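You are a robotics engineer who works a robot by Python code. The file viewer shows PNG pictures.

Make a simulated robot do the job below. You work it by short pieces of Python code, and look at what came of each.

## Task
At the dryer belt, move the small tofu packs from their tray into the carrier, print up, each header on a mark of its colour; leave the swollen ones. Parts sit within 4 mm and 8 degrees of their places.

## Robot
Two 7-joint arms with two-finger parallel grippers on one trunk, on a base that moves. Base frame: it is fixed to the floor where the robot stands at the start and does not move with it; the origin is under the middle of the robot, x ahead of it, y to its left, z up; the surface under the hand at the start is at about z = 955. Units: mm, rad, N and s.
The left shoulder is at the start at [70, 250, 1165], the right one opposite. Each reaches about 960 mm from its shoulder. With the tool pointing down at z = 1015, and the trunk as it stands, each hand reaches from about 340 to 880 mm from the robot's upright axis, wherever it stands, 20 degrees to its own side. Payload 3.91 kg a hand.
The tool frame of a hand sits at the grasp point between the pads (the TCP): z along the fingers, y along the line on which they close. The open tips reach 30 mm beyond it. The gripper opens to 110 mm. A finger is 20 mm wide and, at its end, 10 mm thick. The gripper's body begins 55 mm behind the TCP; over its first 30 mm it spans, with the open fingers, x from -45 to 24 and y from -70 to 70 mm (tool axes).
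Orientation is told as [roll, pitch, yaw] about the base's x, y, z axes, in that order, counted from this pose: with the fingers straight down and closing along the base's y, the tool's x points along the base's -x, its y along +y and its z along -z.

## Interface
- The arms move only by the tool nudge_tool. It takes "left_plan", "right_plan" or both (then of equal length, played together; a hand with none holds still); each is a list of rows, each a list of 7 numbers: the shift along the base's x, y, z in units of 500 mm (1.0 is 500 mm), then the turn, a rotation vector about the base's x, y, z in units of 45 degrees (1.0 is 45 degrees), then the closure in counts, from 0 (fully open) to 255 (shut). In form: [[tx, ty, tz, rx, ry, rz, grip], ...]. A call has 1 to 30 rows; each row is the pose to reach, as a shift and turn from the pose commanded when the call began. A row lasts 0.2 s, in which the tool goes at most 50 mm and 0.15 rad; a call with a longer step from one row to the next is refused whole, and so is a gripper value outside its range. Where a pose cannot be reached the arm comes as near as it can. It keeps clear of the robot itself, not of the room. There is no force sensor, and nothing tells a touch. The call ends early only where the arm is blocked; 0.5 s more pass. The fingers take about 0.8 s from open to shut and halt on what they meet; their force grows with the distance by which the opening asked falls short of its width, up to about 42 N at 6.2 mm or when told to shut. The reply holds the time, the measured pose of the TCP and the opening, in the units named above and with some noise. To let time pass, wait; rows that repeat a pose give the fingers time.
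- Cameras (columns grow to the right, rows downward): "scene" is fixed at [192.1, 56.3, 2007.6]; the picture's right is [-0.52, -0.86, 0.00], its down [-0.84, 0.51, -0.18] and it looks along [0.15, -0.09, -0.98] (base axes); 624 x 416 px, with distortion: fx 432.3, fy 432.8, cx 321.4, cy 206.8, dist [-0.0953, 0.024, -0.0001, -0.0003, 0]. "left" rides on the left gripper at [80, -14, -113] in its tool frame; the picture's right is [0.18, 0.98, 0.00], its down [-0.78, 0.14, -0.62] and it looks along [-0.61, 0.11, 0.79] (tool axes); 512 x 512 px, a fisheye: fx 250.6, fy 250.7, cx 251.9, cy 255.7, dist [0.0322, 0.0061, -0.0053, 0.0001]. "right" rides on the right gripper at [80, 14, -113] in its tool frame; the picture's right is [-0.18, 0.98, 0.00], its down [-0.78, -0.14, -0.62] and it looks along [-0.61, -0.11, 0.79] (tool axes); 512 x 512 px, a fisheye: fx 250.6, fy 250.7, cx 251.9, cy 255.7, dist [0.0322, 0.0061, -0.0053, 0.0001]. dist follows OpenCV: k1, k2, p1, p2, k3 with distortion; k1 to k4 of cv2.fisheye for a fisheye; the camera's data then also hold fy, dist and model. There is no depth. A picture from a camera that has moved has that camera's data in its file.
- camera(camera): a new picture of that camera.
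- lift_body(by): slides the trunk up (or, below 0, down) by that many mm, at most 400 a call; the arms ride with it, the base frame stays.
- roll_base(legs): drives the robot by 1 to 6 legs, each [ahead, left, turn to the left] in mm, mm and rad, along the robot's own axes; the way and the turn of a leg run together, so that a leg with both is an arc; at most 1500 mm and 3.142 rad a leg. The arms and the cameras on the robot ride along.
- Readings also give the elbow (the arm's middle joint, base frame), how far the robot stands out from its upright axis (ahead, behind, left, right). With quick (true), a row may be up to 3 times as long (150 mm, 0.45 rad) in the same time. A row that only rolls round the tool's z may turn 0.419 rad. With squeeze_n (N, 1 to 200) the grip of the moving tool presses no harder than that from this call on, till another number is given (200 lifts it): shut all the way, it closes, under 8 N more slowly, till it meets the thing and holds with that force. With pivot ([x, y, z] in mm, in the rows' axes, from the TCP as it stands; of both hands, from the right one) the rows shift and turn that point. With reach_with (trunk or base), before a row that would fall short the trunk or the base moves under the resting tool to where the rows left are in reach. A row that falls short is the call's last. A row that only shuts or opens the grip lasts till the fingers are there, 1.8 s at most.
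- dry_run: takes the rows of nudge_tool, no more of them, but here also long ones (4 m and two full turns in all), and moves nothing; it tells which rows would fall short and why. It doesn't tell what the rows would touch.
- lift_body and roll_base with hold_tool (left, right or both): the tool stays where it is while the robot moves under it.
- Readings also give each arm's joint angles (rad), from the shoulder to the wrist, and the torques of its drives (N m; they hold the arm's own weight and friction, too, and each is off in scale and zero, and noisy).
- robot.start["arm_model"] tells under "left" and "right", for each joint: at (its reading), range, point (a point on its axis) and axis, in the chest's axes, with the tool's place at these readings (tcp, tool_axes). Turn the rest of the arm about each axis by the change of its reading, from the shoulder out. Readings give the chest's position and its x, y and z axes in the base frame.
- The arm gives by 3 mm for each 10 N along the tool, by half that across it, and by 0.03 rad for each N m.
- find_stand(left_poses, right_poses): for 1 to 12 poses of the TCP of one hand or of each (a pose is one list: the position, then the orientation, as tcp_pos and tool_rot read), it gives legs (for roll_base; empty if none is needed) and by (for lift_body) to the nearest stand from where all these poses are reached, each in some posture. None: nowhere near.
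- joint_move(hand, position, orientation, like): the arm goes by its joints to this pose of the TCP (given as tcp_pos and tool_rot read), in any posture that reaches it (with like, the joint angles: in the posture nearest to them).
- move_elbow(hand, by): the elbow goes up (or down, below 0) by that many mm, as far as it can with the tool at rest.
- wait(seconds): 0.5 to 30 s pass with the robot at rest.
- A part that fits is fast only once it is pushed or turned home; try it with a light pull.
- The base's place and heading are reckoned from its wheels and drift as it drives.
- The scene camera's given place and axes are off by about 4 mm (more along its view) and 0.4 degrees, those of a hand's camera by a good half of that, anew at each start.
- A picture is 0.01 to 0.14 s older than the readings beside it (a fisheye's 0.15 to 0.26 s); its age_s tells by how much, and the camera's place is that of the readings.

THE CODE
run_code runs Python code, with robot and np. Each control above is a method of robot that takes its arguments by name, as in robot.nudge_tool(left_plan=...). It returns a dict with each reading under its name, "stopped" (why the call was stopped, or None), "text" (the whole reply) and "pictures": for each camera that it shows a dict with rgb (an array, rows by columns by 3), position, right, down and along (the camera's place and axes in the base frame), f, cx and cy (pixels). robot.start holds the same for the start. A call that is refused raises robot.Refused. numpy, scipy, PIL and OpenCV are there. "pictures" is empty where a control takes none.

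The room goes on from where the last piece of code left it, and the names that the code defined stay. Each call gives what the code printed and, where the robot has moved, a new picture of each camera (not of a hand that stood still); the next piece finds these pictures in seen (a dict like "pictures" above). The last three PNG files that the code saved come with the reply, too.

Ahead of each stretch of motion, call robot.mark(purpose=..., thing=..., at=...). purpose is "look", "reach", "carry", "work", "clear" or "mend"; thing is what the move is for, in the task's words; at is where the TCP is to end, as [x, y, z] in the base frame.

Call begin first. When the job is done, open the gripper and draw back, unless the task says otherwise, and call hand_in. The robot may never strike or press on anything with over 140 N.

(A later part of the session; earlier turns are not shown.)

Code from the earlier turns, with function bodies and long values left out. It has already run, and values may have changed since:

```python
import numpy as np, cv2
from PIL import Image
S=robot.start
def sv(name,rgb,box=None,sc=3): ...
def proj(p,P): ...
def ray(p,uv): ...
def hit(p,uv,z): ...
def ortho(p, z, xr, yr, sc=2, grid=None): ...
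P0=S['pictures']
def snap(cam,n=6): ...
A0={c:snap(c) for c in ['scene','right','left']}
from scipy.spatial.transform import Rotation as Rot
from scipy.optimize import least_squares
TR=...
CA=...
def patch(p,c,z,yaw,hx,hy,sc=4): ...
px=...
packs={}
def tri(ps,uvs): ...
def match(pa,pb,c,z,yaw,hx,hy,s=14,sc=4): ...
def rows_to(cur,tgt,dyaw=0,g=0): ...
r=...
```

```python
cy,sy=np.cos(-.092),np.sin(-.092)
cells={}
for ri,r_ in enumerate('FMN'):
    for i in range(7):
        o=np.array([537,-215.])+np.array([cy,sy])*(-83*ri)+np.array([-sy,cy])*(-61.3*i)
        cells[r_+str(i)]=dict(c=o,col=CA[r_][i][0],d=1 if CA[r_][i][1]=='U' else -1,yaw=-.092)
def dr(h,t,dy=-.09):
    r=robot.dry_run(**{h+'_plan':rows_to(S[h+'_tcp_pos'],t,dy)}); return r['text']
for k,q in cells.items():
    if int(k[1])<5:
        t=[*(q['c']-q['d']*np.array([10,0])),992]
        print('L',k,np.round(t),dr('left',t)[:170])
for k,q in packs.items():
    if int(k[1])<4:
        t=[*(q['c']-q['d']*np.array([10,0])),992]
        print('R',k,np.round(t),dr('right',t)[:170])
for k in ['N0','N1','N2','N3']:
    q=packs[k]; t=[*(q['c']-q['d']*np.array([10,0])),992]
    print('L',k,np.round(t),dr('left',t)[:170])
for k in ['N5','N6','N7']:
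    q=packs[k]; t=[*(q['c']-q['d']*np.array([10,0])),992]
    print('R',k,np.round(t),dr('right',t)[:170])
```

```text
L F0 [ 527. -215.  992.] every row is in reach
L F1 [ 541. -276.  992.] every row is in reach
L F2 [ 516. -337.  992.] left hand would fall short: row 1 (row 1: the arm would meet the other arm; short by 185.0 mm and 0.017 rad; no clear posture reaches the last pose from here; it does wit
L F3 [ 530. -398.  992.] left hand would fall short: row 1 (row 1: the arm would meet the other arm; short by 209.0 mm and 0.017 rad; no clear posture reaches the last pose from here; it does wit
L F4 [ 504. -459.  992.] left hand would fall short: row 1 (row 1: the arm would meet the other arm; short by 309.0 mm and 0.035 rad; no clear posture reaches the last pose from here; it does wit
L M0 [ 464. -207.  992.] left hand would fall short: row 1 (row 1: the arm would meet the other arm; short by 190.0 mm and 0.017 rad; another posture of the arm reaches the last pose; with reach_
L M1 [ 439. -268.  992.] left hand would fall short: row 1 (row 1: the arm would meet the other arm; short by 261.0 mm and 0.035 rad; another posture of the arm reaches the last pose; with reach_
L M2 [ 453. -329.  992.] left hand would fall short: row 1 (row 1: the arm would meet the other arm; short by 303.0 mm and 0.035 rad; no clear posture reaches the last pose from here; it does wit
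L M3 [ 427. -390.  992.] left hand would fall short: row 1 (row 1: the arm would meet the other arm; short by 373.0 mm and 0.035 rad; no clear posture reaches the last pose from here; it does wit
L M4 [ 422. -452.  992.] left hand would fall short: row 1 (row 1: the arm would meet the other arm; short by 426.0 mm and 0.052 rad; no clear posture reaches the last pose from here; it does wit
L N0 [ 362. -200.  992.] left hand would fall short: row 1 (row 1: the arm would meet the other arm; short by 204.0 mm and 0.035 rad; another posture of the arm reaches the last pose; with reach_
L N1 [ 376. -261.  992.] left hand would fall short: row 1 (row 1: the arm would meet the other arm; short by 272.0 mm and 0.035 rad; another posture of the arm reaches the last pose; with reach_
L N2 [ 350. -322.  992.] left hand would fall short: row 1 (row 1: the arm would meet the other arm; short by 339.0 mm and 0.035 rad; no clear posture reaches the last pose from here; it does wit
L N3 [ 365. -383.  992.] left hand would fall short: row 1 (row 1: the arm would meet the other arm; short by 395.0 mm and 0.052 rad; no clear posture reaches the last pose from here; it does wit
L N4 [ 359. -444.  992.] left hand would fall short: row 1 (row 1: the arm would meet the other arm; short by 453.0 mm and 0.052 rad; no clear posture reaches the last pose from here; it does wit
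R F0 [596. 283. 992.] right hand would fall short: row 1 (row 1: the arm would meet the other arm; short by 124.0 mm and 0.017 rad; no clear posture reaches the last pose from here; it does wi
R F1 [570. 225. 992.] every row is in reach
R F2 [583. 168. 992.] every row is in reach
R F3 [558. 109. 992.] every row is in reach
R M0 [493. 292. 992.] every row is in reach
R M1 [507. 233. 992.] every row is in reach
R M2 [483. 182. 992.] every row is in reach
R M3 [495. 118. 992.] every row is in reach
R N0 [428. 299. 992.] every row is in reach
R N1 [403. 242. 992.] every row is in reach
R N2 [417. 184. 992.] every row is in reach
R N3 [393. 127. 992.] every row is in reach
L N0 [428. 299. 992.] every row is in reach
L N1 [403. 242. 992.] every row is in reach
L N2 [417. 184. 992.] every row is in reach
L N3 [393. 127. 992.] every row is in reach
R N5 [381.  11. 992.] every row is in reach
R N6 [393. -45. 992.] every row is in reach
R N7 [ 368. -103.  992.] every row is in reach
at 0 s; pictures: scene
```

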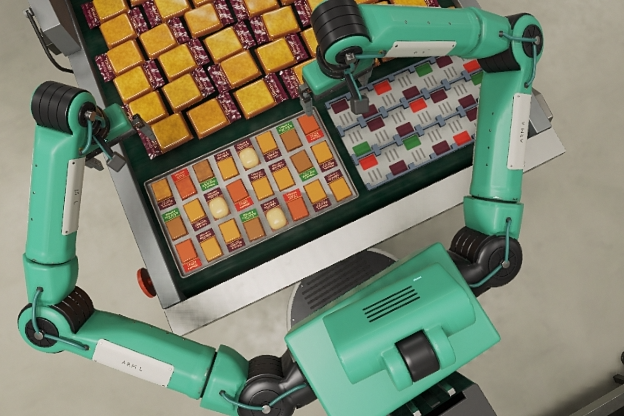

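```python
R0=np.diag([-1.,1,-1])
def Rt(rot): return Rot.from_euler('xyz',rot).as_matrix()@R0
Rr=Rt(S['right_tool_rot']); tr=np.array(S['right_tcp_pos'])
p=A0['right']
print(Rr.T@(p['position']-tr),Rr.T@p['right'],Rr.T@p['down'],Rr.T@p['along'])
sc=8
ims=[]
for box,sg in [((110,205,200,305),-1),((320,180,410,280),1)]:
    im=np.array(Image.fromarray(p['rgb']).crop(box).resize((90*sc,100*sc),Image.BICUBIC))
    im=(255*(im/255.)**.7).astype(np.uint8)
    def D(P): return tuple(np.round((proj(p,tr+Rr@np.array(P,float))+.5-box[:2])*sc).astype(int))
    for x in (-10,10):
        for y in (55,65):
            cv2.line(im,D([x,sg*y,30]),D([x,sg*y,-10]),(255,0,0),1)
    for a,b in [((-10,55),(10,55)),((10,55),(10,65)),((10,65),(-10,65)),((-10,65),(-10,55))]:
        cv2.line(im,D([a[0],sg*a[1],30]),D([b[0],sg*b[1],30]),(0,255,255),1)
    ims.append(im)
Image.fromarray(np.hstack(ims)).save('a.png')
Image.fromarray(np.vstack([ortho(A0['scene'],965,(200,700),(-800,500),1.1,50),ortho(A0['right'],965,(200,700),(-800,500),1.1,50)])).save('b.png')
```

```text
[  81.987359     12.68199369 -113.7       ] [-1.78684011e-01  9.83921808e-01  6.00000000e-04] [-0.77705971 -0.14067713 -0.6134    ] [-0.6034902  -0.11010355  0.7897    ]
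at 0 s; pictures: a.png, b.png
```

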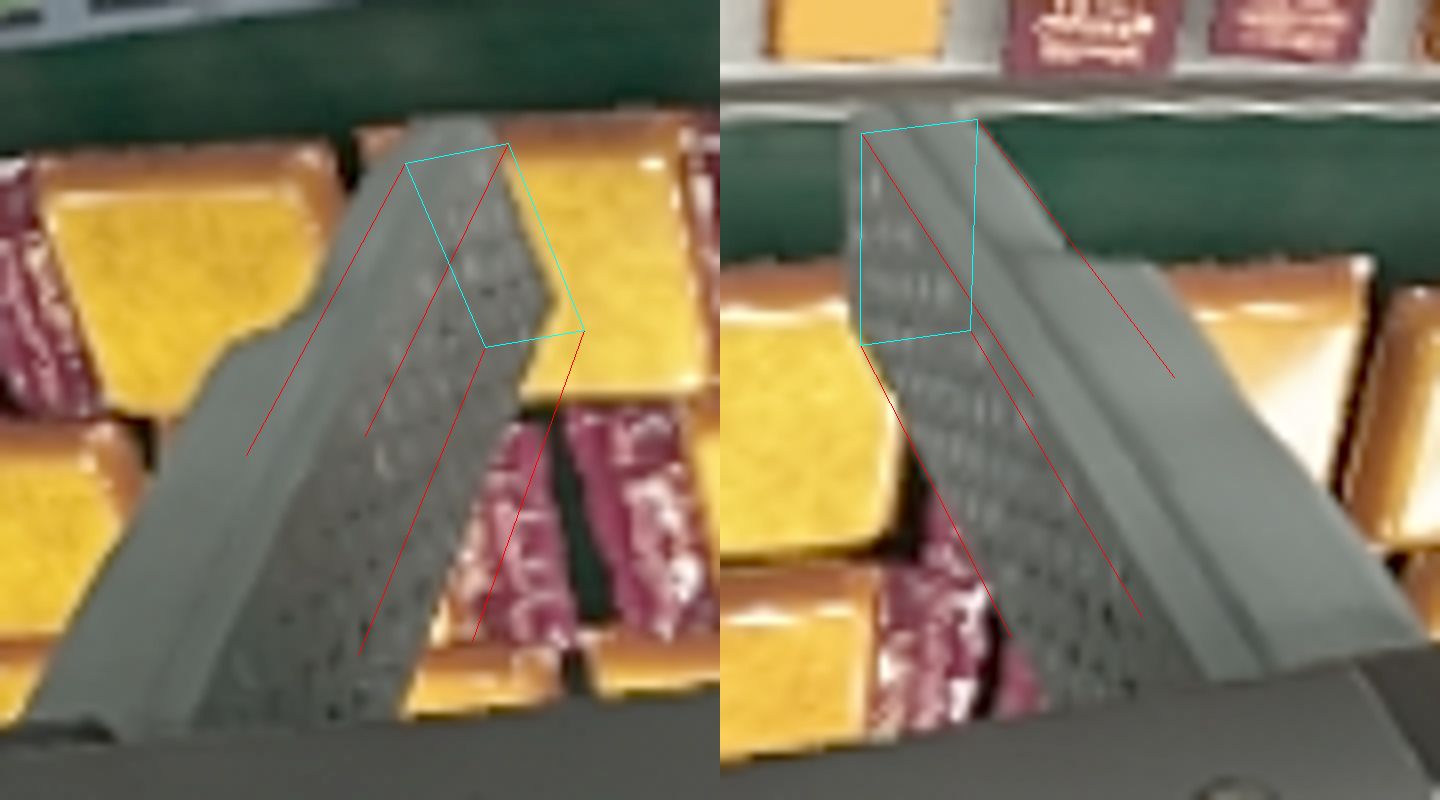

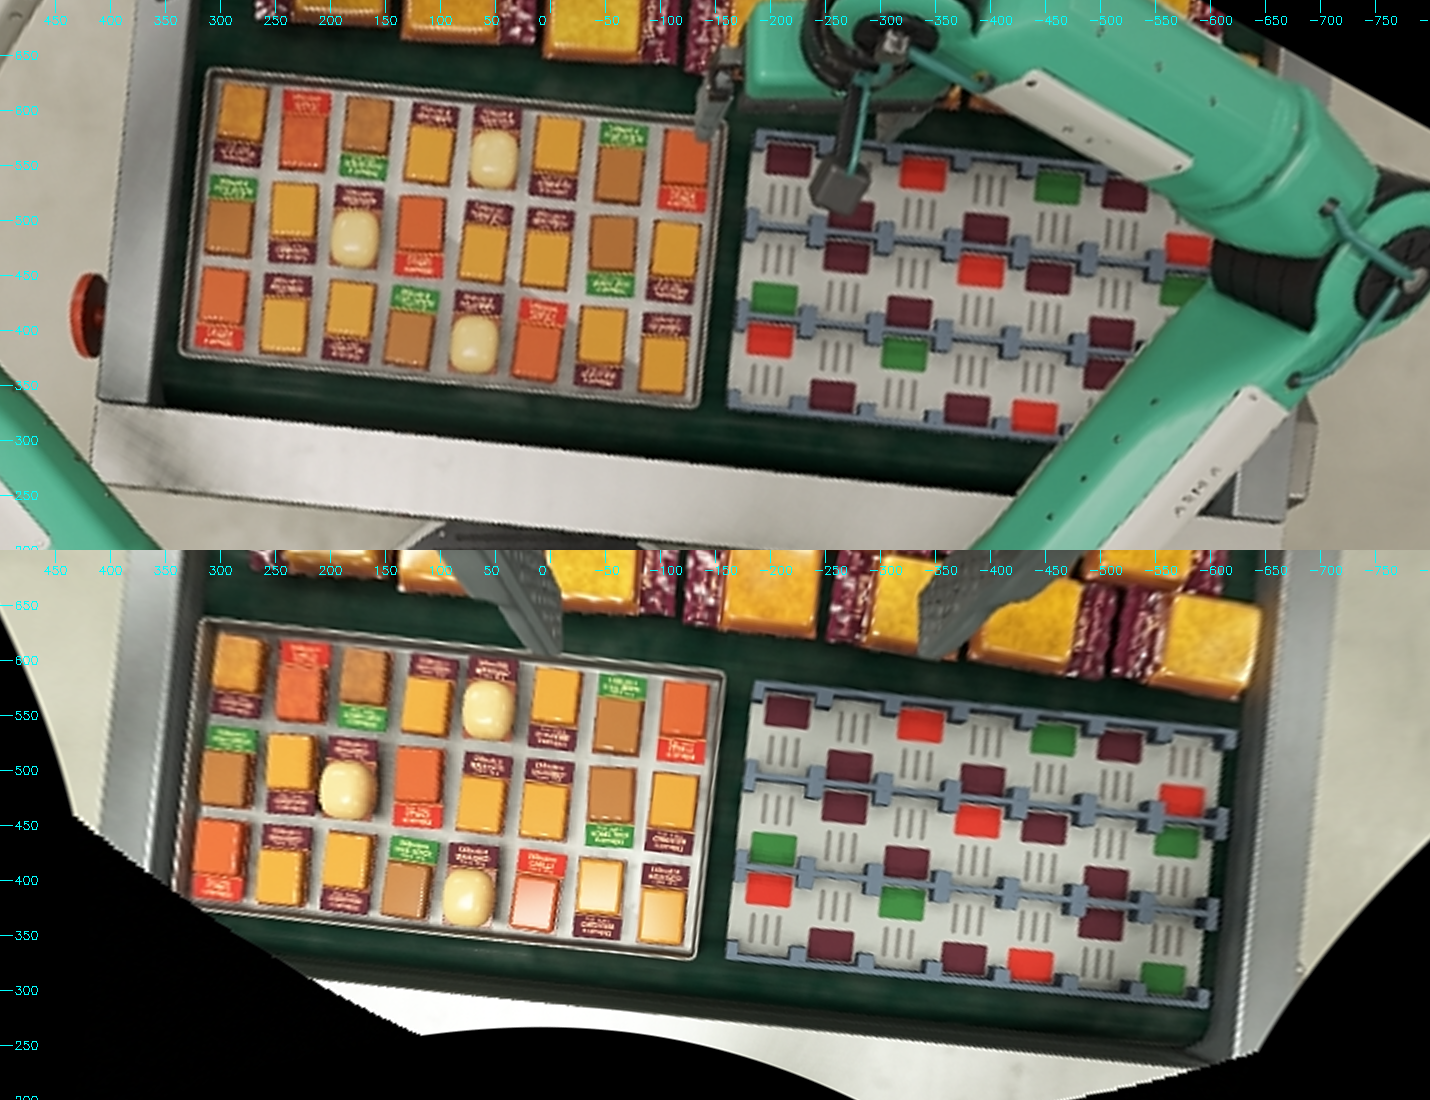

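```python
CMD={'right':dict(p=np.array(S['right_tcp_pos'],float),yaw=0.0,g=0.),'left':dict(p=np.array(S['left_tcp_pos'],float),yaw=0.0,g=0.)}
LOG=[]
def G(w): return float(np.clip(255*(1-w/110.),0,255))
def mkrows(h,pts):
    c=CMD[h]
    return [[*((np.array(p[:3])-c['p'])/500).tolist(),0.,0.,float((p[3]-c['yaw'])/(np.pi/4)),float(p[4])] for p in pts]
def go(pts,left=None,**kw):
    a={'right_plan':mkrows('right',pts)}
    if left is not None: a['left_plan']=mkrows('left',left)
    r=robot.nudge_tool(**a,**kw)
    CMD['right']=dict(p=np.array(pts[-1][:3],float),yaw=pts[-1][3],g=pts[-1][4])
    if left is not None: CMD['left']=dict(p=np.array(left[-1][:3],float),yaw=left[-1][3],g=left[-1][4])
    LOG.append((dict(CMD['right']),r))
    print('t',r['time_s'],'stop',r['stopped'],'cmd',np.round(pts[-1][:4],3),'err',np.round(np.array(r['right_tcp_pos'])-pts[-1][:3],1),'rot',r['right_tool_rot'],'w',r['right_gripper_width'])
    return r
def line(h,tgt,yaw,g,n):
    c=CMD[h]; out=[]
    for i in range(1,n+1):
        t=i/n; s=.5*t+.5*(3*t*t-2*t**3)
        out.append([*(c['p']+s*(np.array(tgt)-c['p'])),c['yaw']+s*(yaw-c['yaw']),c['g']+s*(g-c['g'])])
    return out
robot.mark(purpose='reach',thing='small tofu pack with plum header',at=[368,-103,991])
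r=go(line('right',[368,-103,1100],-.09,G(50),7))
print(r['text']); print(r['pictures'].keys())
V1=snap('right',4); print(V1['position'],V1['right'],V1['along'],r['pictures']['right']['position'] if 'right' in r['pictures'] else None)
sv('a.png',V1['rgb'],None,2)
```

```text
t 2.5 stop None cmd [ 3.68e+02 -1.03e+02  1.10e+03 -9.00e-02] err [-2.9 -1.3  1.7] rot [-0.004, -0.001, -0.087] w 50.3
time_s: 2.5
left_tcp_pos: [620.3, 261.7, 1219.4]
left_tool_rot: [0.001, 0.002, -0.001]
left_gripper_width: 110.2
left_joint angles: [1.833, 0.702, -1.307, 1.464, -1.401, 2.016, -2.313]
left_joint torques: [18.2, -1.66, 5.55, -1.92, -0.13, 0.17, -0.08]
left_elbow: [375.1, 492.8, 1250.4]
right_tcp_pos: [365.1, -104.3, 1101.7]
right_tool_rot: [-0.004, -0.001, -0.087]
right_gripper_width: 50.3
right_joint angles: [1.95, 0.641, -1.529, 2.304, -1.169, 1.569, -1.386]
right_joint torques: [18.83, -1.33, 8.77, -3.73, 0.03, 0.29, 0.16]
right_elbow: [379.1, -471.8, 1286.4]
right joints allow a turn about the tool's z of: [5.236, -1.745]
trunk travel left (down, up): [-600.0, 340.0]
robot x, y, heading: [2.4, 2.2, 0.003]
stands out: [678.0, 290.0, 575.0, 541.0]
chest position: [4.3, 0.2, 1162.4]
chest axes: [[1.0, 0.0, -0.0039], [0.0, 1.0, -0.0003], [0.0039, 0.0003, 1.0]]
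dict_keys([])
[ 286.8  -82.8 1213.8] [ 0.2623  0.9649 -0.0046] [ 0.5939 -0.1651 -0.7873] None
at 2 s; pictures: scene, right, a.png
```

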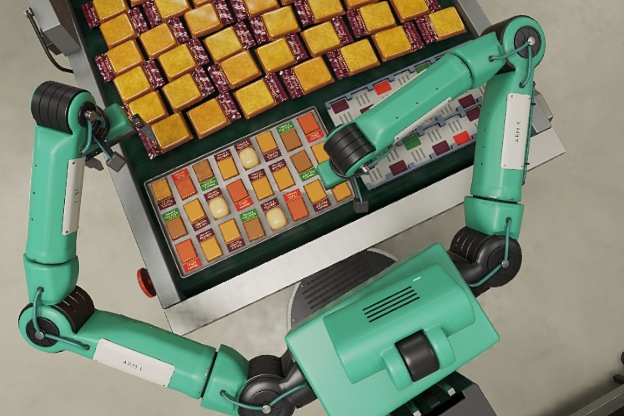

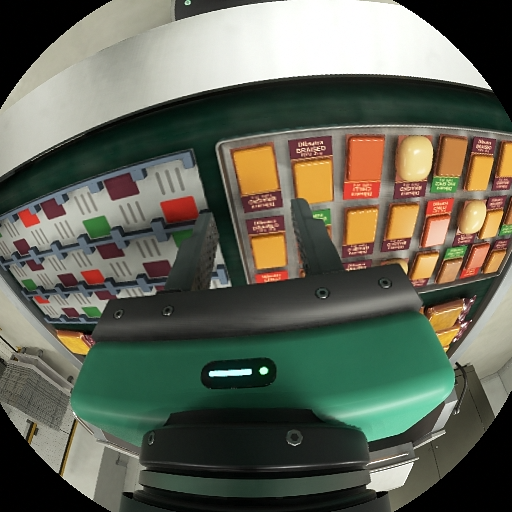

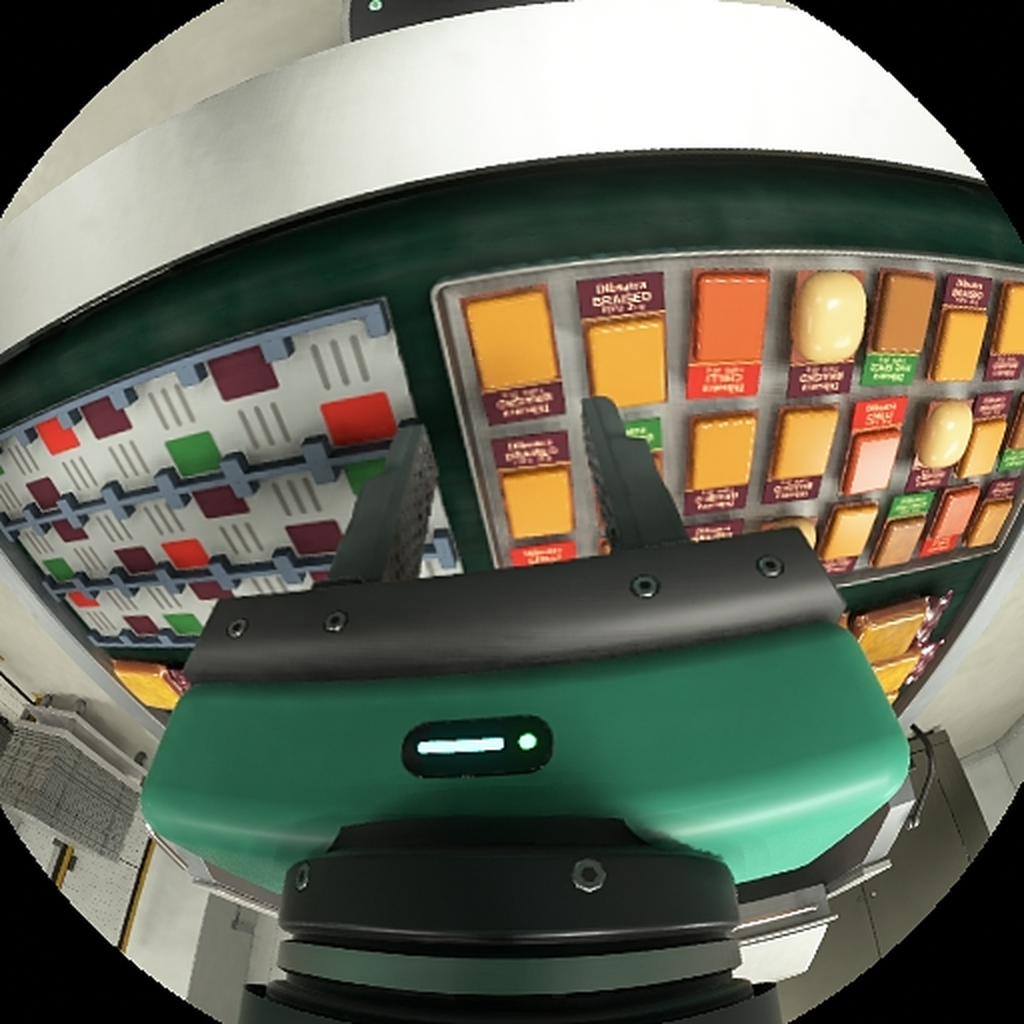

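```python
np.set_printoptions(suppress=True,linewidth=200)
az=np.arcsin(.1783); el=np.arcsin(.789)
m_right=np.array([-np.sin(az),np.cos(az),0]); m_along=np.array([-np.cos(az)*np.cos(el),-np.sin(az)*np.cos(el),np.sin(el)]); m_down=np.cross(m_along,m_right)
MR=np.c_[m_right,m_down,m_along]; MP=np.array([80,14.4,-113.3])
def camR(p):
    U,_,Vt=np.linalg.svd(np.c_[p['right'],p['down'],p['along']]); return U@Vt
def toolpose(p):
    R=camR(p)@MR.T; return p['position']-R@MP,R
for p in (A0['right'],V1):
    t,R=toolpose(p); print(t,Rot.from_matrix(R@R0.T).as_euler('xyz'))
def corr(p,d):
    R=camR(p); q=dict(p); q['position']=p['position']+R@d[:3]; R2=R@Rot.from_rotvec(d[3:6]).as_matrix()
    q['right'],q['down'],q['along']=R2.T; return q
def fingerview(p,w,d=np.zeros(6),sc=10,draw=True,gam=.6):
    t,R=toolpose(p); q=corr(p,d); ims=[];boxes=[]
    for sg in (-1,1):
        c=np.round(proj(q,t+R@np.array([0,sg*(w/2+4),22]))).astype(int)
        box=(c[0]-35,c[1]-35,c[0]+35,c[1]+45); boxes.append(box)
        im=np.array(Image.fromarray(p['rgb']).crop(box).resize((70*sc,80*sc),Image.BICUBIC))
        im=(255*(im/255.)**gam).astype(np.uint8)
        def D(P): return tuple(np.round((proj(q,t+R@np.array(P,float))+.5-box[:2])*sc).astype(int))
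        if draw:
            for x,y in ((10,0),(10,10),(-10,0)):
                cv2.line(im,D([x,sg*(w/2+y),30]),D([x,sg*(w/2+y),-10]),(255,0,0),1)
            for a,b in [((-10,0),(10,0)),((10,0),(10,10))]:
                cv2.line(im,D([a[0],sg*(w/2+a[1]),30]),D([b[0],sg*(w/2+b[1]),30]),(0,255,255),1)
        ims.append(im)
    print(boxes)
    return np.hstack(ims)
Image.fromarray(fingerview(A0['right'],110.1,draw=False)).save('a.png')
Image.fromarray(fingerview(V1,50.2,draw=False)).save('b.png')
Image.fromarray(fingerview(V1,50.2)).save('c.png')
```

```text
[ 478.46356653 -146.49589171 1274.90326706] [-0.00040753  0.0012838   0.00062962]
[ 365.42006945 -104.60614585 1100.71761108] [-0.00496303 -0.00180705 -0.08613005]
[(np.int64(131), np.int64(205), np.int64(201), np.int64(285)), (np.int64(309), np.int64(177), np.int64(379), np.int64(257))]
[(np.int64(173), np.int64(198), np.int64(243), np.int64(278)), (np.int64(263), np.int64(184), np.int64(333), np.int64(264))]
[(np.int64(173), np.int64(198), np.int64(243), np.int64(278)), (np.int64(263), np.int64(184), np.int64(333), np.int64(264))]
at 2 s; pictures: a.png, b.png, c.png
```

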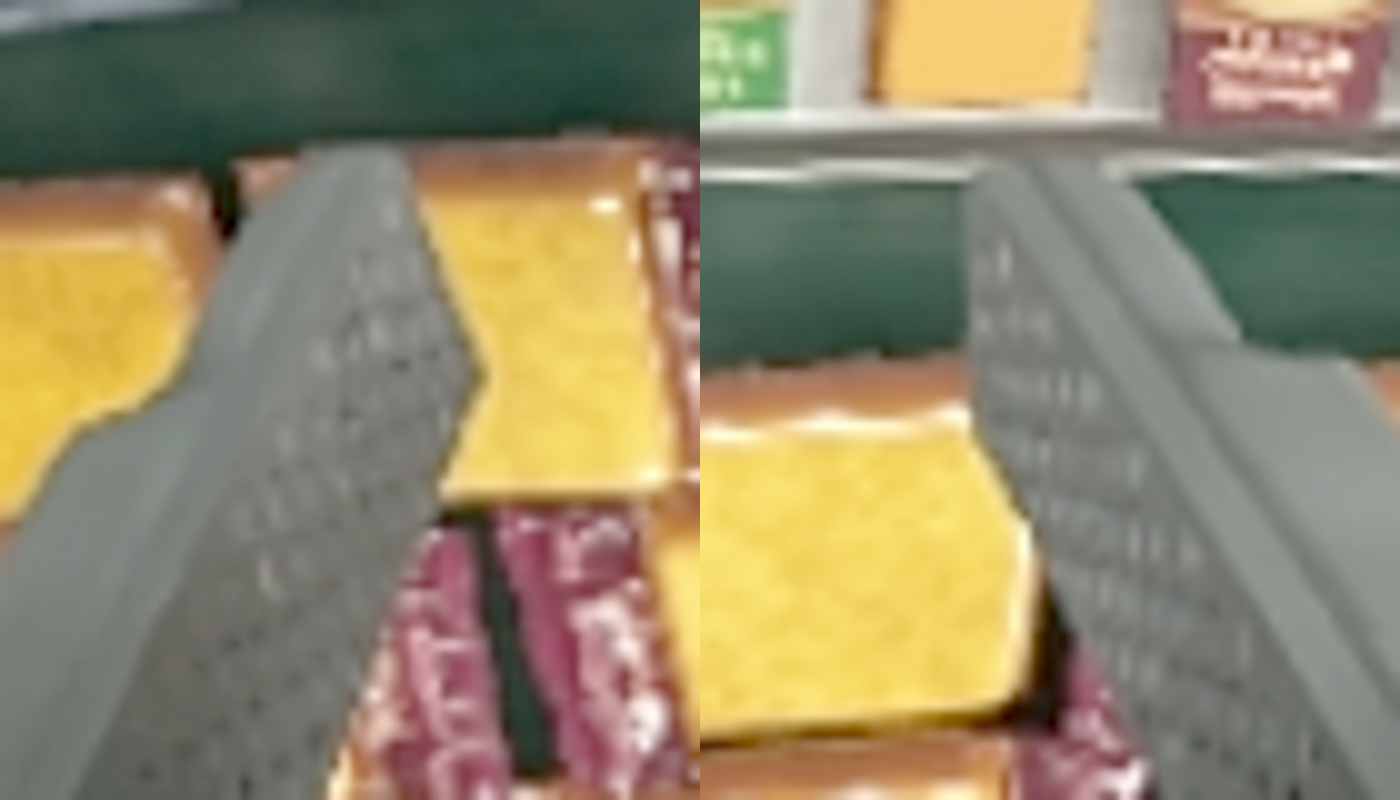

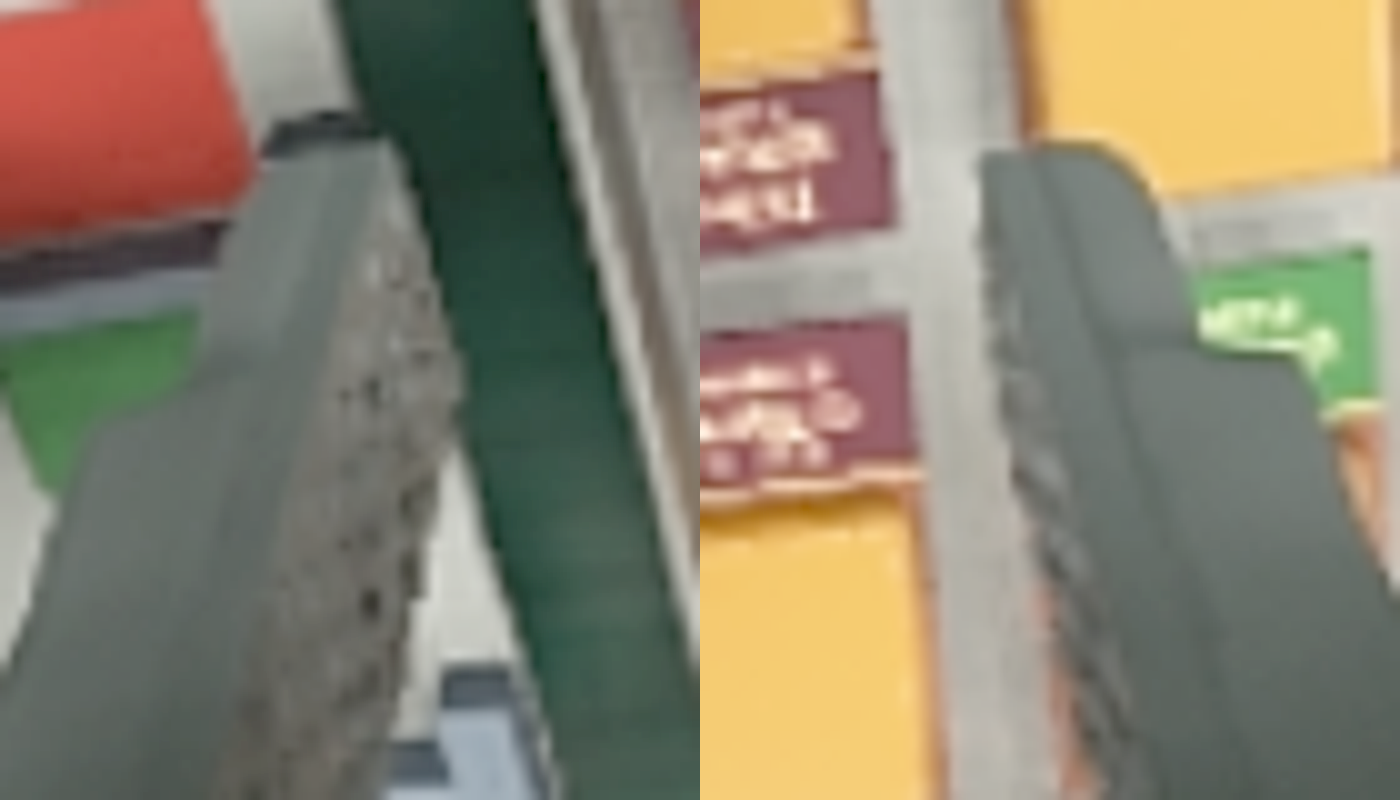

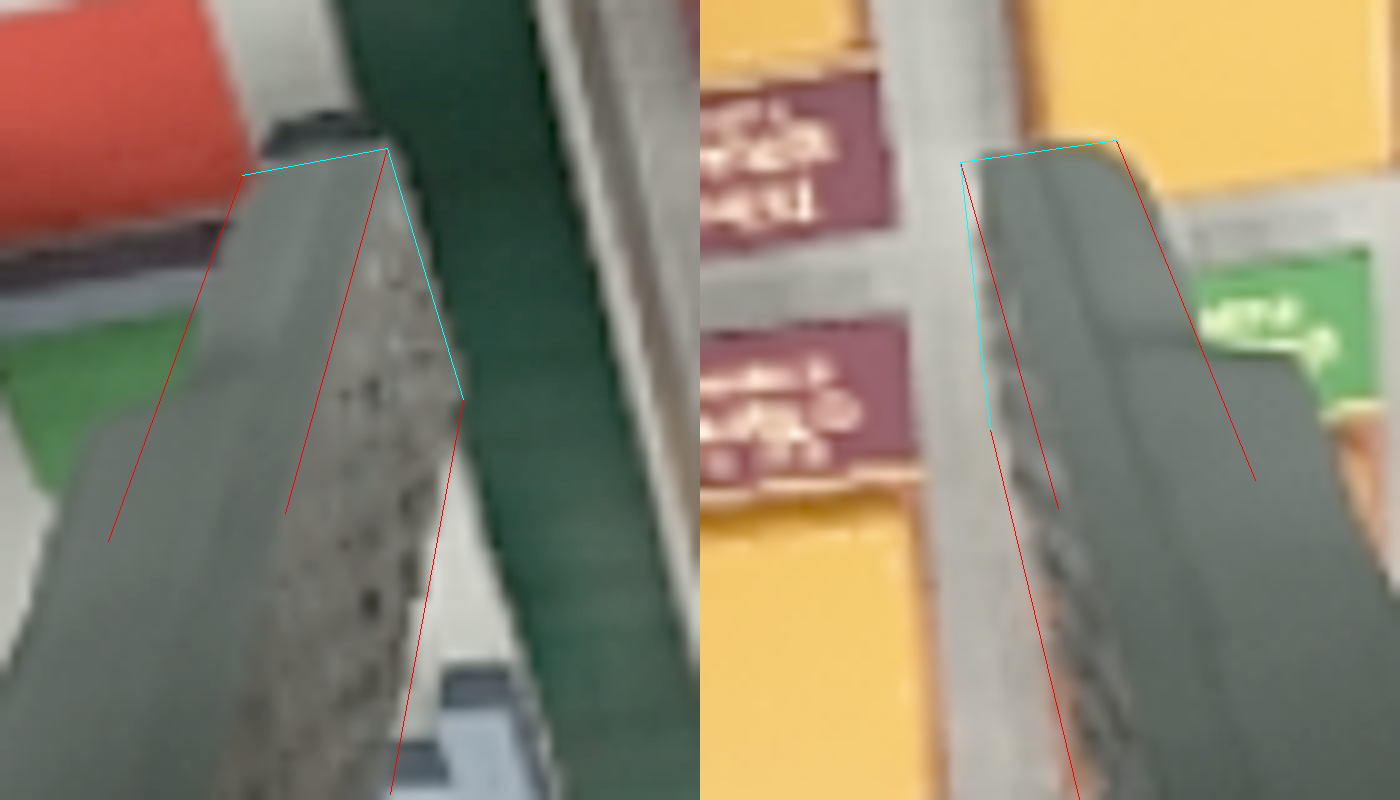

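```python
def U(yaw): return np.array([np.cos(yaw),np.sin(yaw)])
def Vv(yaw): return np.array([-np.sin(yaw),np.cos(yaw)])
FING=[([10,-55.05,30],[170.8,219.0]),([-10,-55.05,30],[179.3,242.3]),([10,55.05,30],[335.0,192.5]),([-10,55.05,30],[335.7,219.0]),
      ([10,-25.1,30],[211.5,211.2]),([-10,-25.1,30],[219.0,236.5]),([10,25.1,30],[290.2,198.7]),([-10,25.1,30],[293.0,225.5])]
PT=dict(A0['right']); PT['position']=MP; PT['right'],PT['down'],PT['along']=MR.T
feat={}
for k,q in packs.items():
    if q['col']!='s': feat['h'+k]=dict(X=np.array([*(q['c']+q['d']*27*U(-.09)),964.]),hx=13,hy=24)
for k,q in cells.items():
    feat['s'+k]=dict(X=np.array([*(q['c']-q['d']*12*U(-.09)),960.]),hx=17,hy=19)
VIEWS={'r0':('right',A0['right']),'v1':('right',V1),'sc':('scene',A0['scene']),'lf':('left',A0['left'])}
DD={'right':np.zeros(6),'scene':np.zeros(6),'left':np.zeros(6)}
def getobs(names,thr=.8,s=7):
    obs=[]
    ref=corr(A0['right'],DD['right'])
    for k,f in feat.items():
        if 'uv' not in f: f['uv']=proj(ref,f['X'])
        X=hit(ref,f['uv'],f['X'][2])[0]
        for n in names:
            cam,p=VIEWS[n]; q=corr(p,DD[cam])
            if n=='r0': obs.append((n,k,f['uv'],1.)); continue
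            uv=proj(q,X)
            if not(5<uv[0]<p['rgb'].shape[1]-5 and 5<uv[1]<p['rgb'].shape[0]-5): continue
            Y,mx=match(ref,q,X,X[2],-.09,f['hx'],f['hy'],s=s)
            if mx>thr and np.linalg.norm(Y-X)<s-.5: obs.append((n,k,proj(q,Y),mx))
    return obs
def bundle(obs,fw=.6,vs=.3,vr=.001):
    keys=list(feat); vn=sorted({o[0] for o in obs if VIEWS[o[0]][0]=='right'})
    ki={k:i for i,k in enumerate(keys)}
    grp={}
    for n,k,uv,m in obs: grp.setdefault(n,[]).append((ki[k],uv))
    grp={n:(np.array([a for a,_ in g]),np.array([b for _,b in g])) for n,g in grp.items()}
    isH=np.array([k[0]=='h' for k in keys])
    x0=np.r_[DD['right'],DD['scene'],DD['left'],np.zeros(6*len(vn)),964,960,np.array([feat[k]['X'] for k in keys]).ravel()]
    o=18+6*len(vn)
    def res(x,parts=False):
        d={'right':x[:6],'scene':x[6:12],'left':x[12:18]}; X=x[o+2:].reshape(-1,3); out={}
        for n,(ii,uv) in grp.items():
            cam,p=VIEWS[n]; q=corr(p,d[cam])
            if n in vn: j=18+6*vn.index(n); q=corr(q,x[j:j+6])
            out[n]=((proj(q,X[ii])-uv)/.25).ravel()
        q=corr(PT,d['right'])
        out['fing']=((proj(q,np.array([a for a,_ in FING]))-np.array([b for _,b in FING]))/fw).ravel()
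        out['pr']=np.r_[x[:3]/1.5,x[3:6]/.003,x[6:9]/3,x[9:12]/.005,x[12:15]/1.7,x[15:18]/.003,(x[18:o].reshape(-1,6)/np.array([vs]*3+[vr]*3)).ravel()]
        out['z']=(X[:,2]-np.where(isH,x[o],x[o+1]))/.3
        return out if parts else np.concatenate(list(out.values()))
    s=least_squares(res,x0,loss='soft_l1',x_scale='jac'); x=s.x
    DD['right'],DD['scene'],DD['left']=x[:6],x[6:12],x[12:18]
    for k,X in zip(keys,x[o+2:].reshape(-1,3)): feat[k]['X']=X
    pr=res(x,True); print({n:(len(v)//2,round(float(np.sqrt(np.mean(v**2))),2)) for n,v in pr.items()})
    C=np.linalg.inv(s.jac.T@s.jac); sd=np.sqrt(np.diag(C))
    print('right',np.round(x[:6],4),np.round(sd[:6],4)); print('scene',np.round(x[6:12],4)); print('left',np.round(x[12:18],4))
    print('z',x[o:o+2],sd[o:o+2]); print('fing',np.round(pr['fing']*fw,1))
    VC={n:x[18+6*i:24+6*i] for i,n in enumerate(vn)}
    print({n:np.round(v,4) for n,v in VC.items()})
    return VC
for it in range(2):
    obs=getobs(['r0','v1','sc','lf']); VC=bundle(obs)
```

```text
{'r0': (42, 0.22), 'sc': (31, 0.22), 'lf': (4, 0.26), 'v1': (18, 0.33), 'fing': (8, 0.76), 'pr': (15, 0.61), 'z': (21, 0.07)}
right [-0.5283  1.0377  0.277   0.0018  0.     -0.0005] [0.3745 0.3721 0.6514 0.002  0.0019 0.0017]
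scene [ 0.7419 -0.9942  1.6369 -0.0013 -0.0009  0.0005]
left [-2.6352 -3.6304 -0.2407  0.0015 -0.0014  0.0003]
z [966.02720878 959.50765284] [1.26040144 1.29671821]
fing [-0.8  0.1  0.3  0.6  0.4 -0.1 -0.2  0.3  0.5 -0.2  0.6 -0.2 -0.8 -0.2 -0.7 -0.2]
{'r0': array([ 0.0843,  0.1835, -0.2049, -0.0003, -0.0001,  0.0004]), 'v1': array([-0.0134, -0.1331,  0.1739,  0.0006,  0.0002, -0.0003])}
{'r0': (42, 0.23), 'sc': (31, 0.22), 'lf': (4, 0.26), 'v1': (18, 0.33), 'fing': (8, 0.76), 'pr': (15, 0.6), 'z': (21, 0.07)}
right [-0.5298  1.0351  0.2809  0.0018  0.0001 -0.0005] [0.3744 0.3714 0.6515 0.002  0.0019 0.0017]
scene [ 0.6992 -0.973   1.6341 -0.0013 -0.0008  0.0005]
left [-2.5844 -3.5455 -0.2648  0.0015 -0.0014  0.0003]
z [965.98037763 959.4822712 ] [1.26132459 1.29814827]
fing [-0.8  0.1  0.3  0.6  0.4 -0.1 -0.2  0.3  0.5 -0.2  0.6 -0.2 -0.8 -0.2 -0.7 -0.2]
{'r0': array([ 0.084 ,  0.1846, -0.1981, -0.0004, -0.0001,  0.0004]), 'v1': array([-0.0139, -0.1342,  0.1691,  0.0006,  0.0002, -0.0003])}
at 2 s; pictures: none, as the robot has not moved
```

```python
sv('a.png',V1['rgb'],(215,115,395,255),8)
sv('b.png',V1['rgb'],(380,120,512,290),7)
sv('c.png',V1['rgb'],(60,140,220,290),8)
for k,f in feat.items(): print(k,np.round(f['X'],1),end='; ')
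```

```text
hF0 [558.9 283.8 966. ]; hF1 [606.5 220.4 966. ]; hF2 [546.2 169.2 966. ]; hF3 [594.3 105.7 965.9]; hF5 [528.8  -3.4 966. ]; hF6 [577.3 -66.5 966. ]; hF7 [ 516.3 -119.8  966. ]; hM0 [529.4 287.3 966. ]; hM1 [469.9 234.1 966. ]; hM3 [458.  119.6 966. ]; hM4 [506.1  56.5 966. ]; hM5 [500.2  -1.1 966. ]; hM6 [439.9 -54.3 966. ]; hM7 [ 434.2 -109.8  966. ]; hN0 [391.8 300.  966. ]; hN1 [440.6 237.5 966. ]; hN2 [380.8 184.8 966. ]; hN3 [429.9 123.5 966. ]; hN5 [417.9   7.7 966. ]; hN6 [356.7 -43.6 966. ]; hN7 [ 405.2 -106.3  966. ]; sF0 [ 525.7 -214.6  959.5]; sF1 [ 544.  -278.   959.5]; sF2 [ 514.4 -337.   959.5]; sF3 [ 532.6 -400.4  959.5]; sF4 [ 503.3 -459.3  959.5]; sF5 [ 497.6 -520.6  959.5]; sF6 [ 515.7 -583.8  959.5]; sM0 [ 466.8 -209.2  959.5]; sM1 [ 437.4 -268.2  959.5]; sM2 [ 455.6 -331.6  959.5]; sM3 [ 425.9 -390.6  959.5]; sM4 [ 420.2 -451.9  959.5]; sM5 [ 438.8 -515.2  959.5]; sM6 [ 408.9 -574.2  959.5]; sN0 [ 359.6 -199.5  959.4]; sN1 [ 378.2 -262.8  959.5]; sN2 [ 348.6 -321.8  959.5]; sN3 [ 366.9 -385.2  959.5]; sN4 [ 361.1 -446.5  959.5]; sN5 [ 331.7 -505.5  959.5]; sN6 [ 350.1 -568.8  959.5];
at 2 s; pictures: a.png, b.png, c.png
```

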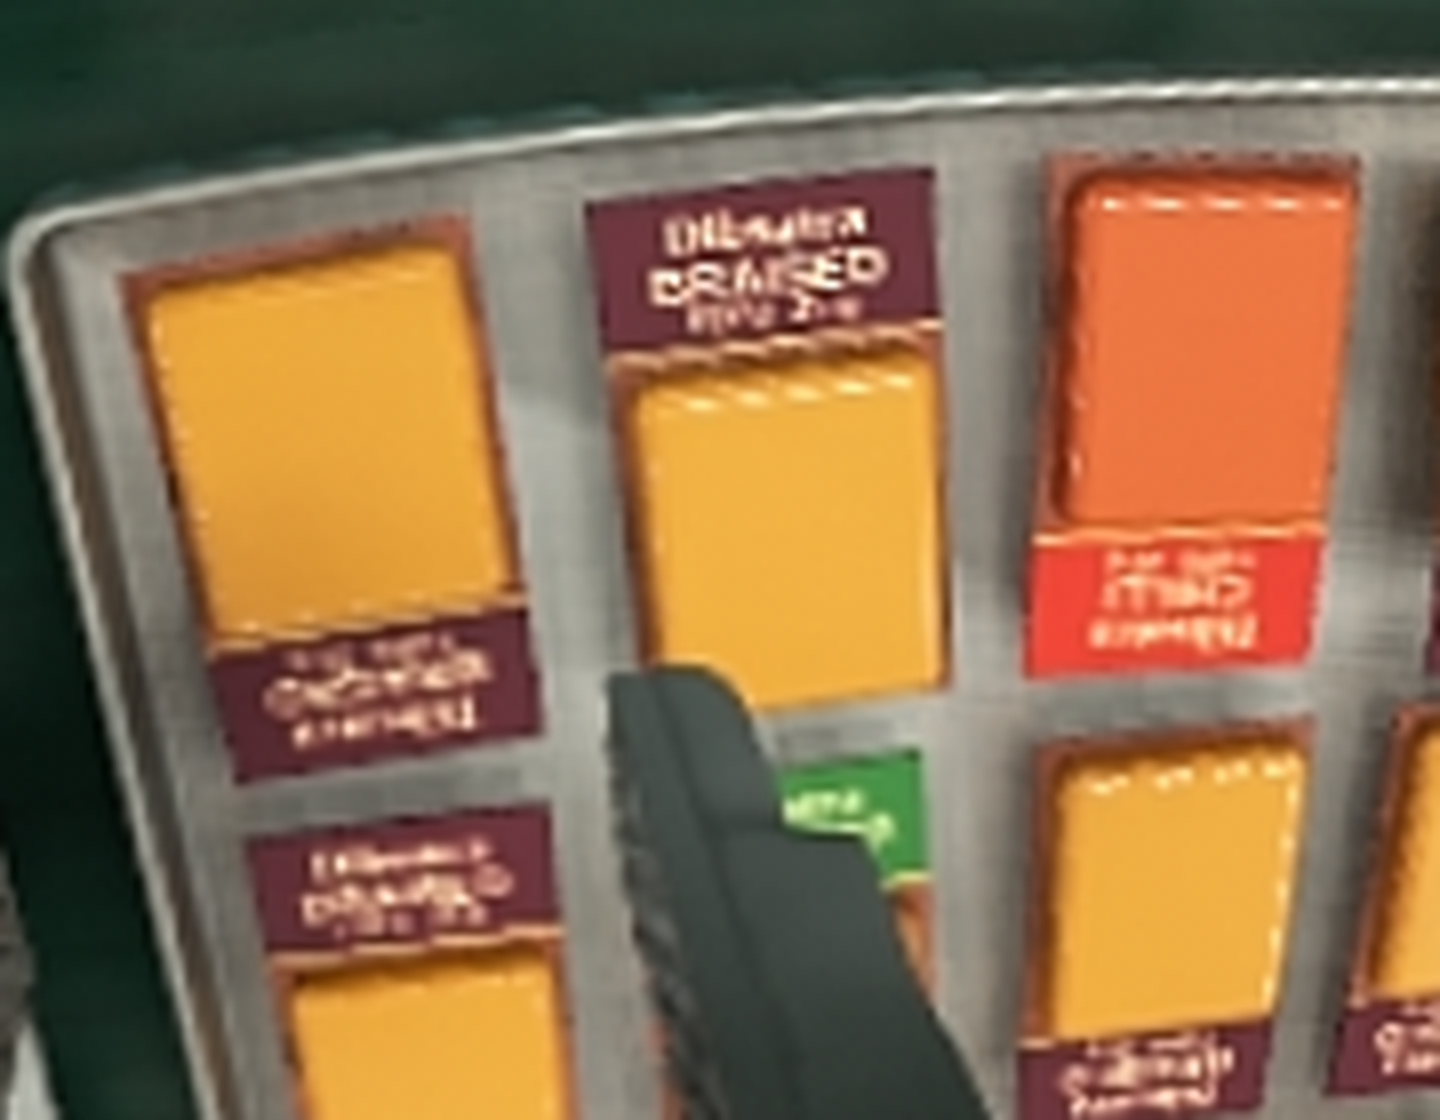

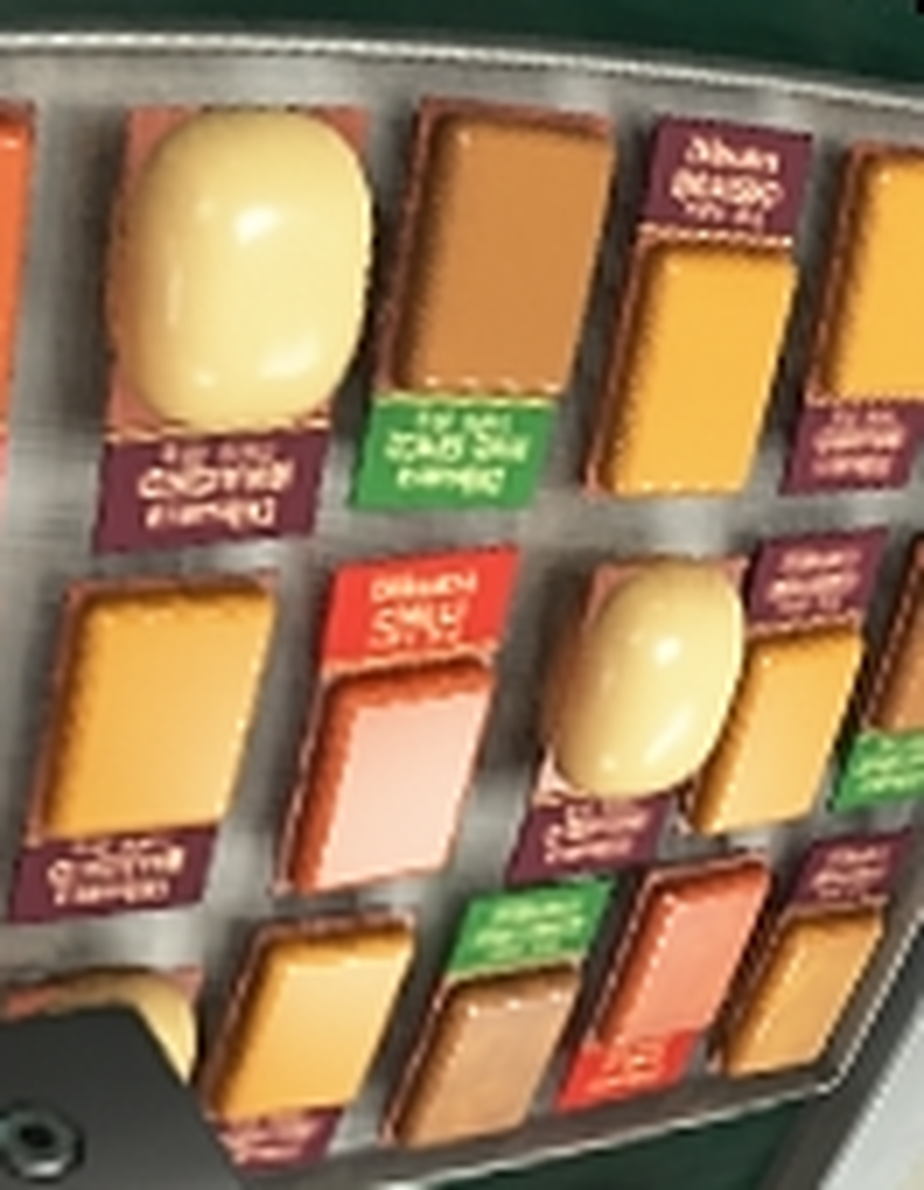

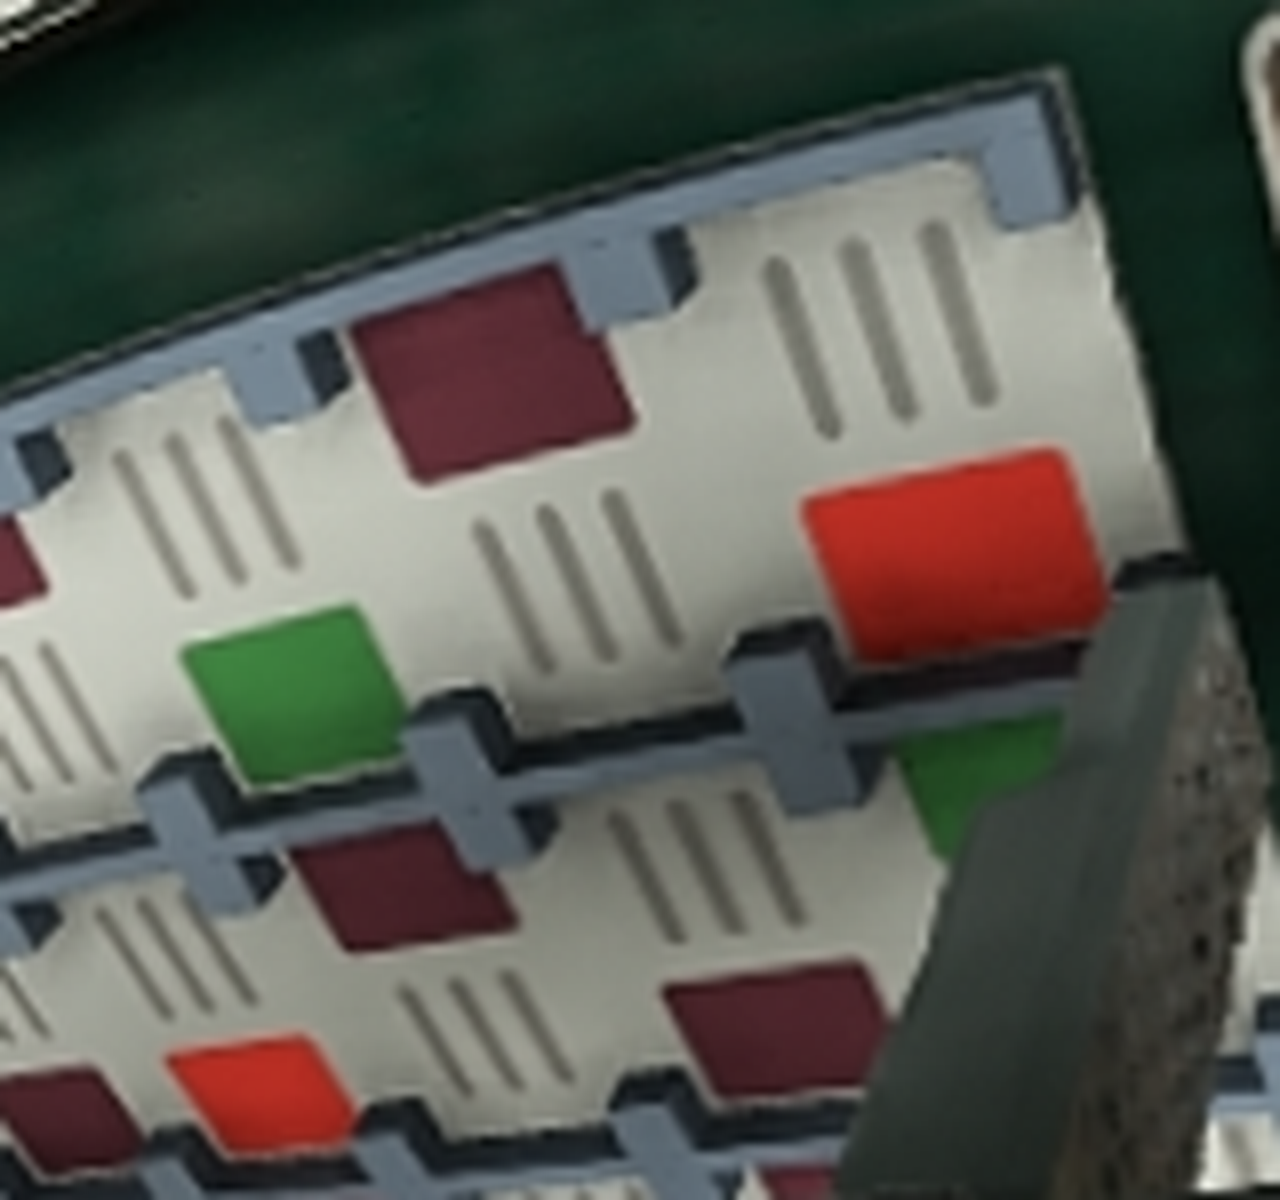

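```python
from scipy import ndimage as ndi
def CR(p): return corr(p,DD['right'])
def samp(p,P):
    uv=proj(p,P); sh=uv.shape[:-1]; uv=uv.reshape(-1,2)
    im=p['rgb'].astype(np.float32)
    return np.stack([ndi.map_coordinates(im[...,c],[uv[:,1],uv[:,0]],order=1,mode='nearest') for c in range(3)],-1).reshape(*sh,3)
def W3(c,yaw,a,b,z):
    a,b=np.broadcast_arrays(a,b)
    return np.stack([c[0]+np.cos(yaw)*a-np.sin(yaw)*b,c[1]+np.sin(yaw)*a+np.cos(yaw)*b,np.full(a.shape,float(z))],-1)
ZF=959.5; ZH=966.
def slitfit(p,c,yaw,z):
    a,b=np.meshgrid(np.arange(-17,17.1,.5),np.arange(-18,18.1,.5),indexing='ij')
    g=samp(p,W3(c,yaw,a,b,z)).mean(-1)
    def f(x):
        aa=a-x[0]; bb=b-x[1]
        m=sum(np.exp(-.5*((bb-k*x[2])/x[3])**2) for k in(-1,0,1))/(1+np.exp((np.abs(aa)-x[4])/.8))
        A=np.stack([m,np.ones_like(m),a,b,a*a],-1).reshape(-1,5); co=np.linalg.lstsq(A,g.ravel(),rcond=None)[0]
        return A@co-g.ravel()
    s=least_squares(f,[0,0,11.5,1.6,14],loss='soft_l1',f_scale=5)
    return W3(c,yaw,s.x[0],s.x[1],z)[:2],s.x[2:],np.std(s.fun)
Q0=corr(CR(A0['right']),VC['r0']); Q1=corr(CR(V1),VC['v1']); QS=corr(A0['scene'],DD['scene'])
def lattice(p,keys,z=ZF,free=True,show=False):
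    pts={}
    for k in keys:
        c,e,sd=slitfit(p,feat['s'+k]['X'][:2],-.092,z); pts[k]=c
        if show: print(k,np.round(c,1),np.round(e,1),round(sd,1))
    def mod(x,k): return x[:2]+U(x[2])*(-x[3]*('FMN'.index(k[0])-1)-cells[k]['d']*x[5])+Vv(x[2])*(-x[4]*(int(k[1])-3))
    s=least_squares(lambda x:np.concatenate([mod(x,k)-c for k,c in pts.items()]),[438,-391,-.092,83,61.3,12],loss='soft_l1',f_scale=.3)
    print(np.round(s.x,4),np.round(np.std(s.fun),2)); return s.x
L0=lattice(Q0,list(cells),show=True)
L1=lattice(Q1,['N0','N1','N2','N3','N4','M1','M2','M3','F2'],show=True)
LS=lattice(QS,[k for k in cells if int(k[1])<5])
ims=[]
for k in ['N7','N6','N5','M7']:
    ims.append(patch(Q1,packs[k]['c'],ZH,-.09,48,30,6)[0])
Image.fromarray(np.hstack(ims)).save('a.png')
```

```text
F0 [ 520.1 -214.1] [12.1  3.1 12. ] 15.3
F1 [ 540.8 -278.3] [12.   1.9 13.8] 5.0
F2 [ 527.6 -338.7] [12.   2.1 31.8] 17.0
F3 [ 528.2 -400.9] [12.   1.9 13.8] 5.1
F4 [ 509.7 -461. ] [12.   2.6 22.3] 19.5
F5 [ 490.7 -520.9] [12.3  3.7 10.2] 13.7
F6 [ 514.1 -585.2] [12.5  2.6 24.1] 12.1
M0 [ 464.9 -208.4] [12.   1.9 13.5] 4.4
M1 [ 432.1 -267. ] [12.1  3.1 11.9] 16.6
M2 [ 452.2 -331. ] [12.   1.9 13.4] 4.9
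M3 [ 420.4 -389.8] [12.1  3.2 11.3] 12.0
M4 [ 430.1 -452.6] [12.   2.3 26.1] 26.4
M5 [ 433.4 -515. ] [12.   2.  13.4] 6.8
M6 [2369.2 -755.3] [  12.3    3.4 1982.4] 18.2
N0 [ 354.9 -196.9] [12.   1.9 13.7] 6.6
N1 [ 376.1 -261.2] [12.   1.9 13.4] 4.5
N2 [ 352.9 -320.6] [12.   2.  22.7] 20.1
N3 [ 363.6 -383.9] [12.   1.9 13.3] 4.9
N4 [ 357.3 -445.2] [12.   1.9 13.4] 5.2
N5 [ 338.5 -505.1] [12.   2.3 22.5] 23.8
N6 [ 344.7 -567.8] [11.9  2.1 13.2] 5.4
[ 437.676  -391.4325   -0.0999   82.9763   61.7663    8.4297] 300.58
N0 [ 354.7 -197. ] [12.   1.7 13.9] 5.6
N1 [ 376.1 -261.2] [12.   1.7 13.4] 5.3
N2 [ 352.2 -320.6] [12.   1.9 24.1] 19.4
N3 [ 363.5 -383.9] [11.9  1.9 13.3] 5.7
N4 [ 357.2 -445.3] [12.   2.  13.2] 8.3
M1 [ 432.4 -267.1] [12.   3.2 11.8] 12.1
M2 [ 452.6 -331.1] [12.1  2.  13.4] 4.9
M3 [ 419.9 -389.8] [12.1  3.  11.8] 8.6
F2 [-6319.6   293.2] [  13.1    3.9 6872.5] 25.5
[ 431.1399 -390.8129   -0.1002   79.2183   61.7231   11.4262] 1578.29
[ 433.0469 -391.4283   -0.1003   82.6146   61.8101   12.9446] 12.1
at 2 s; pictures: a.png
```

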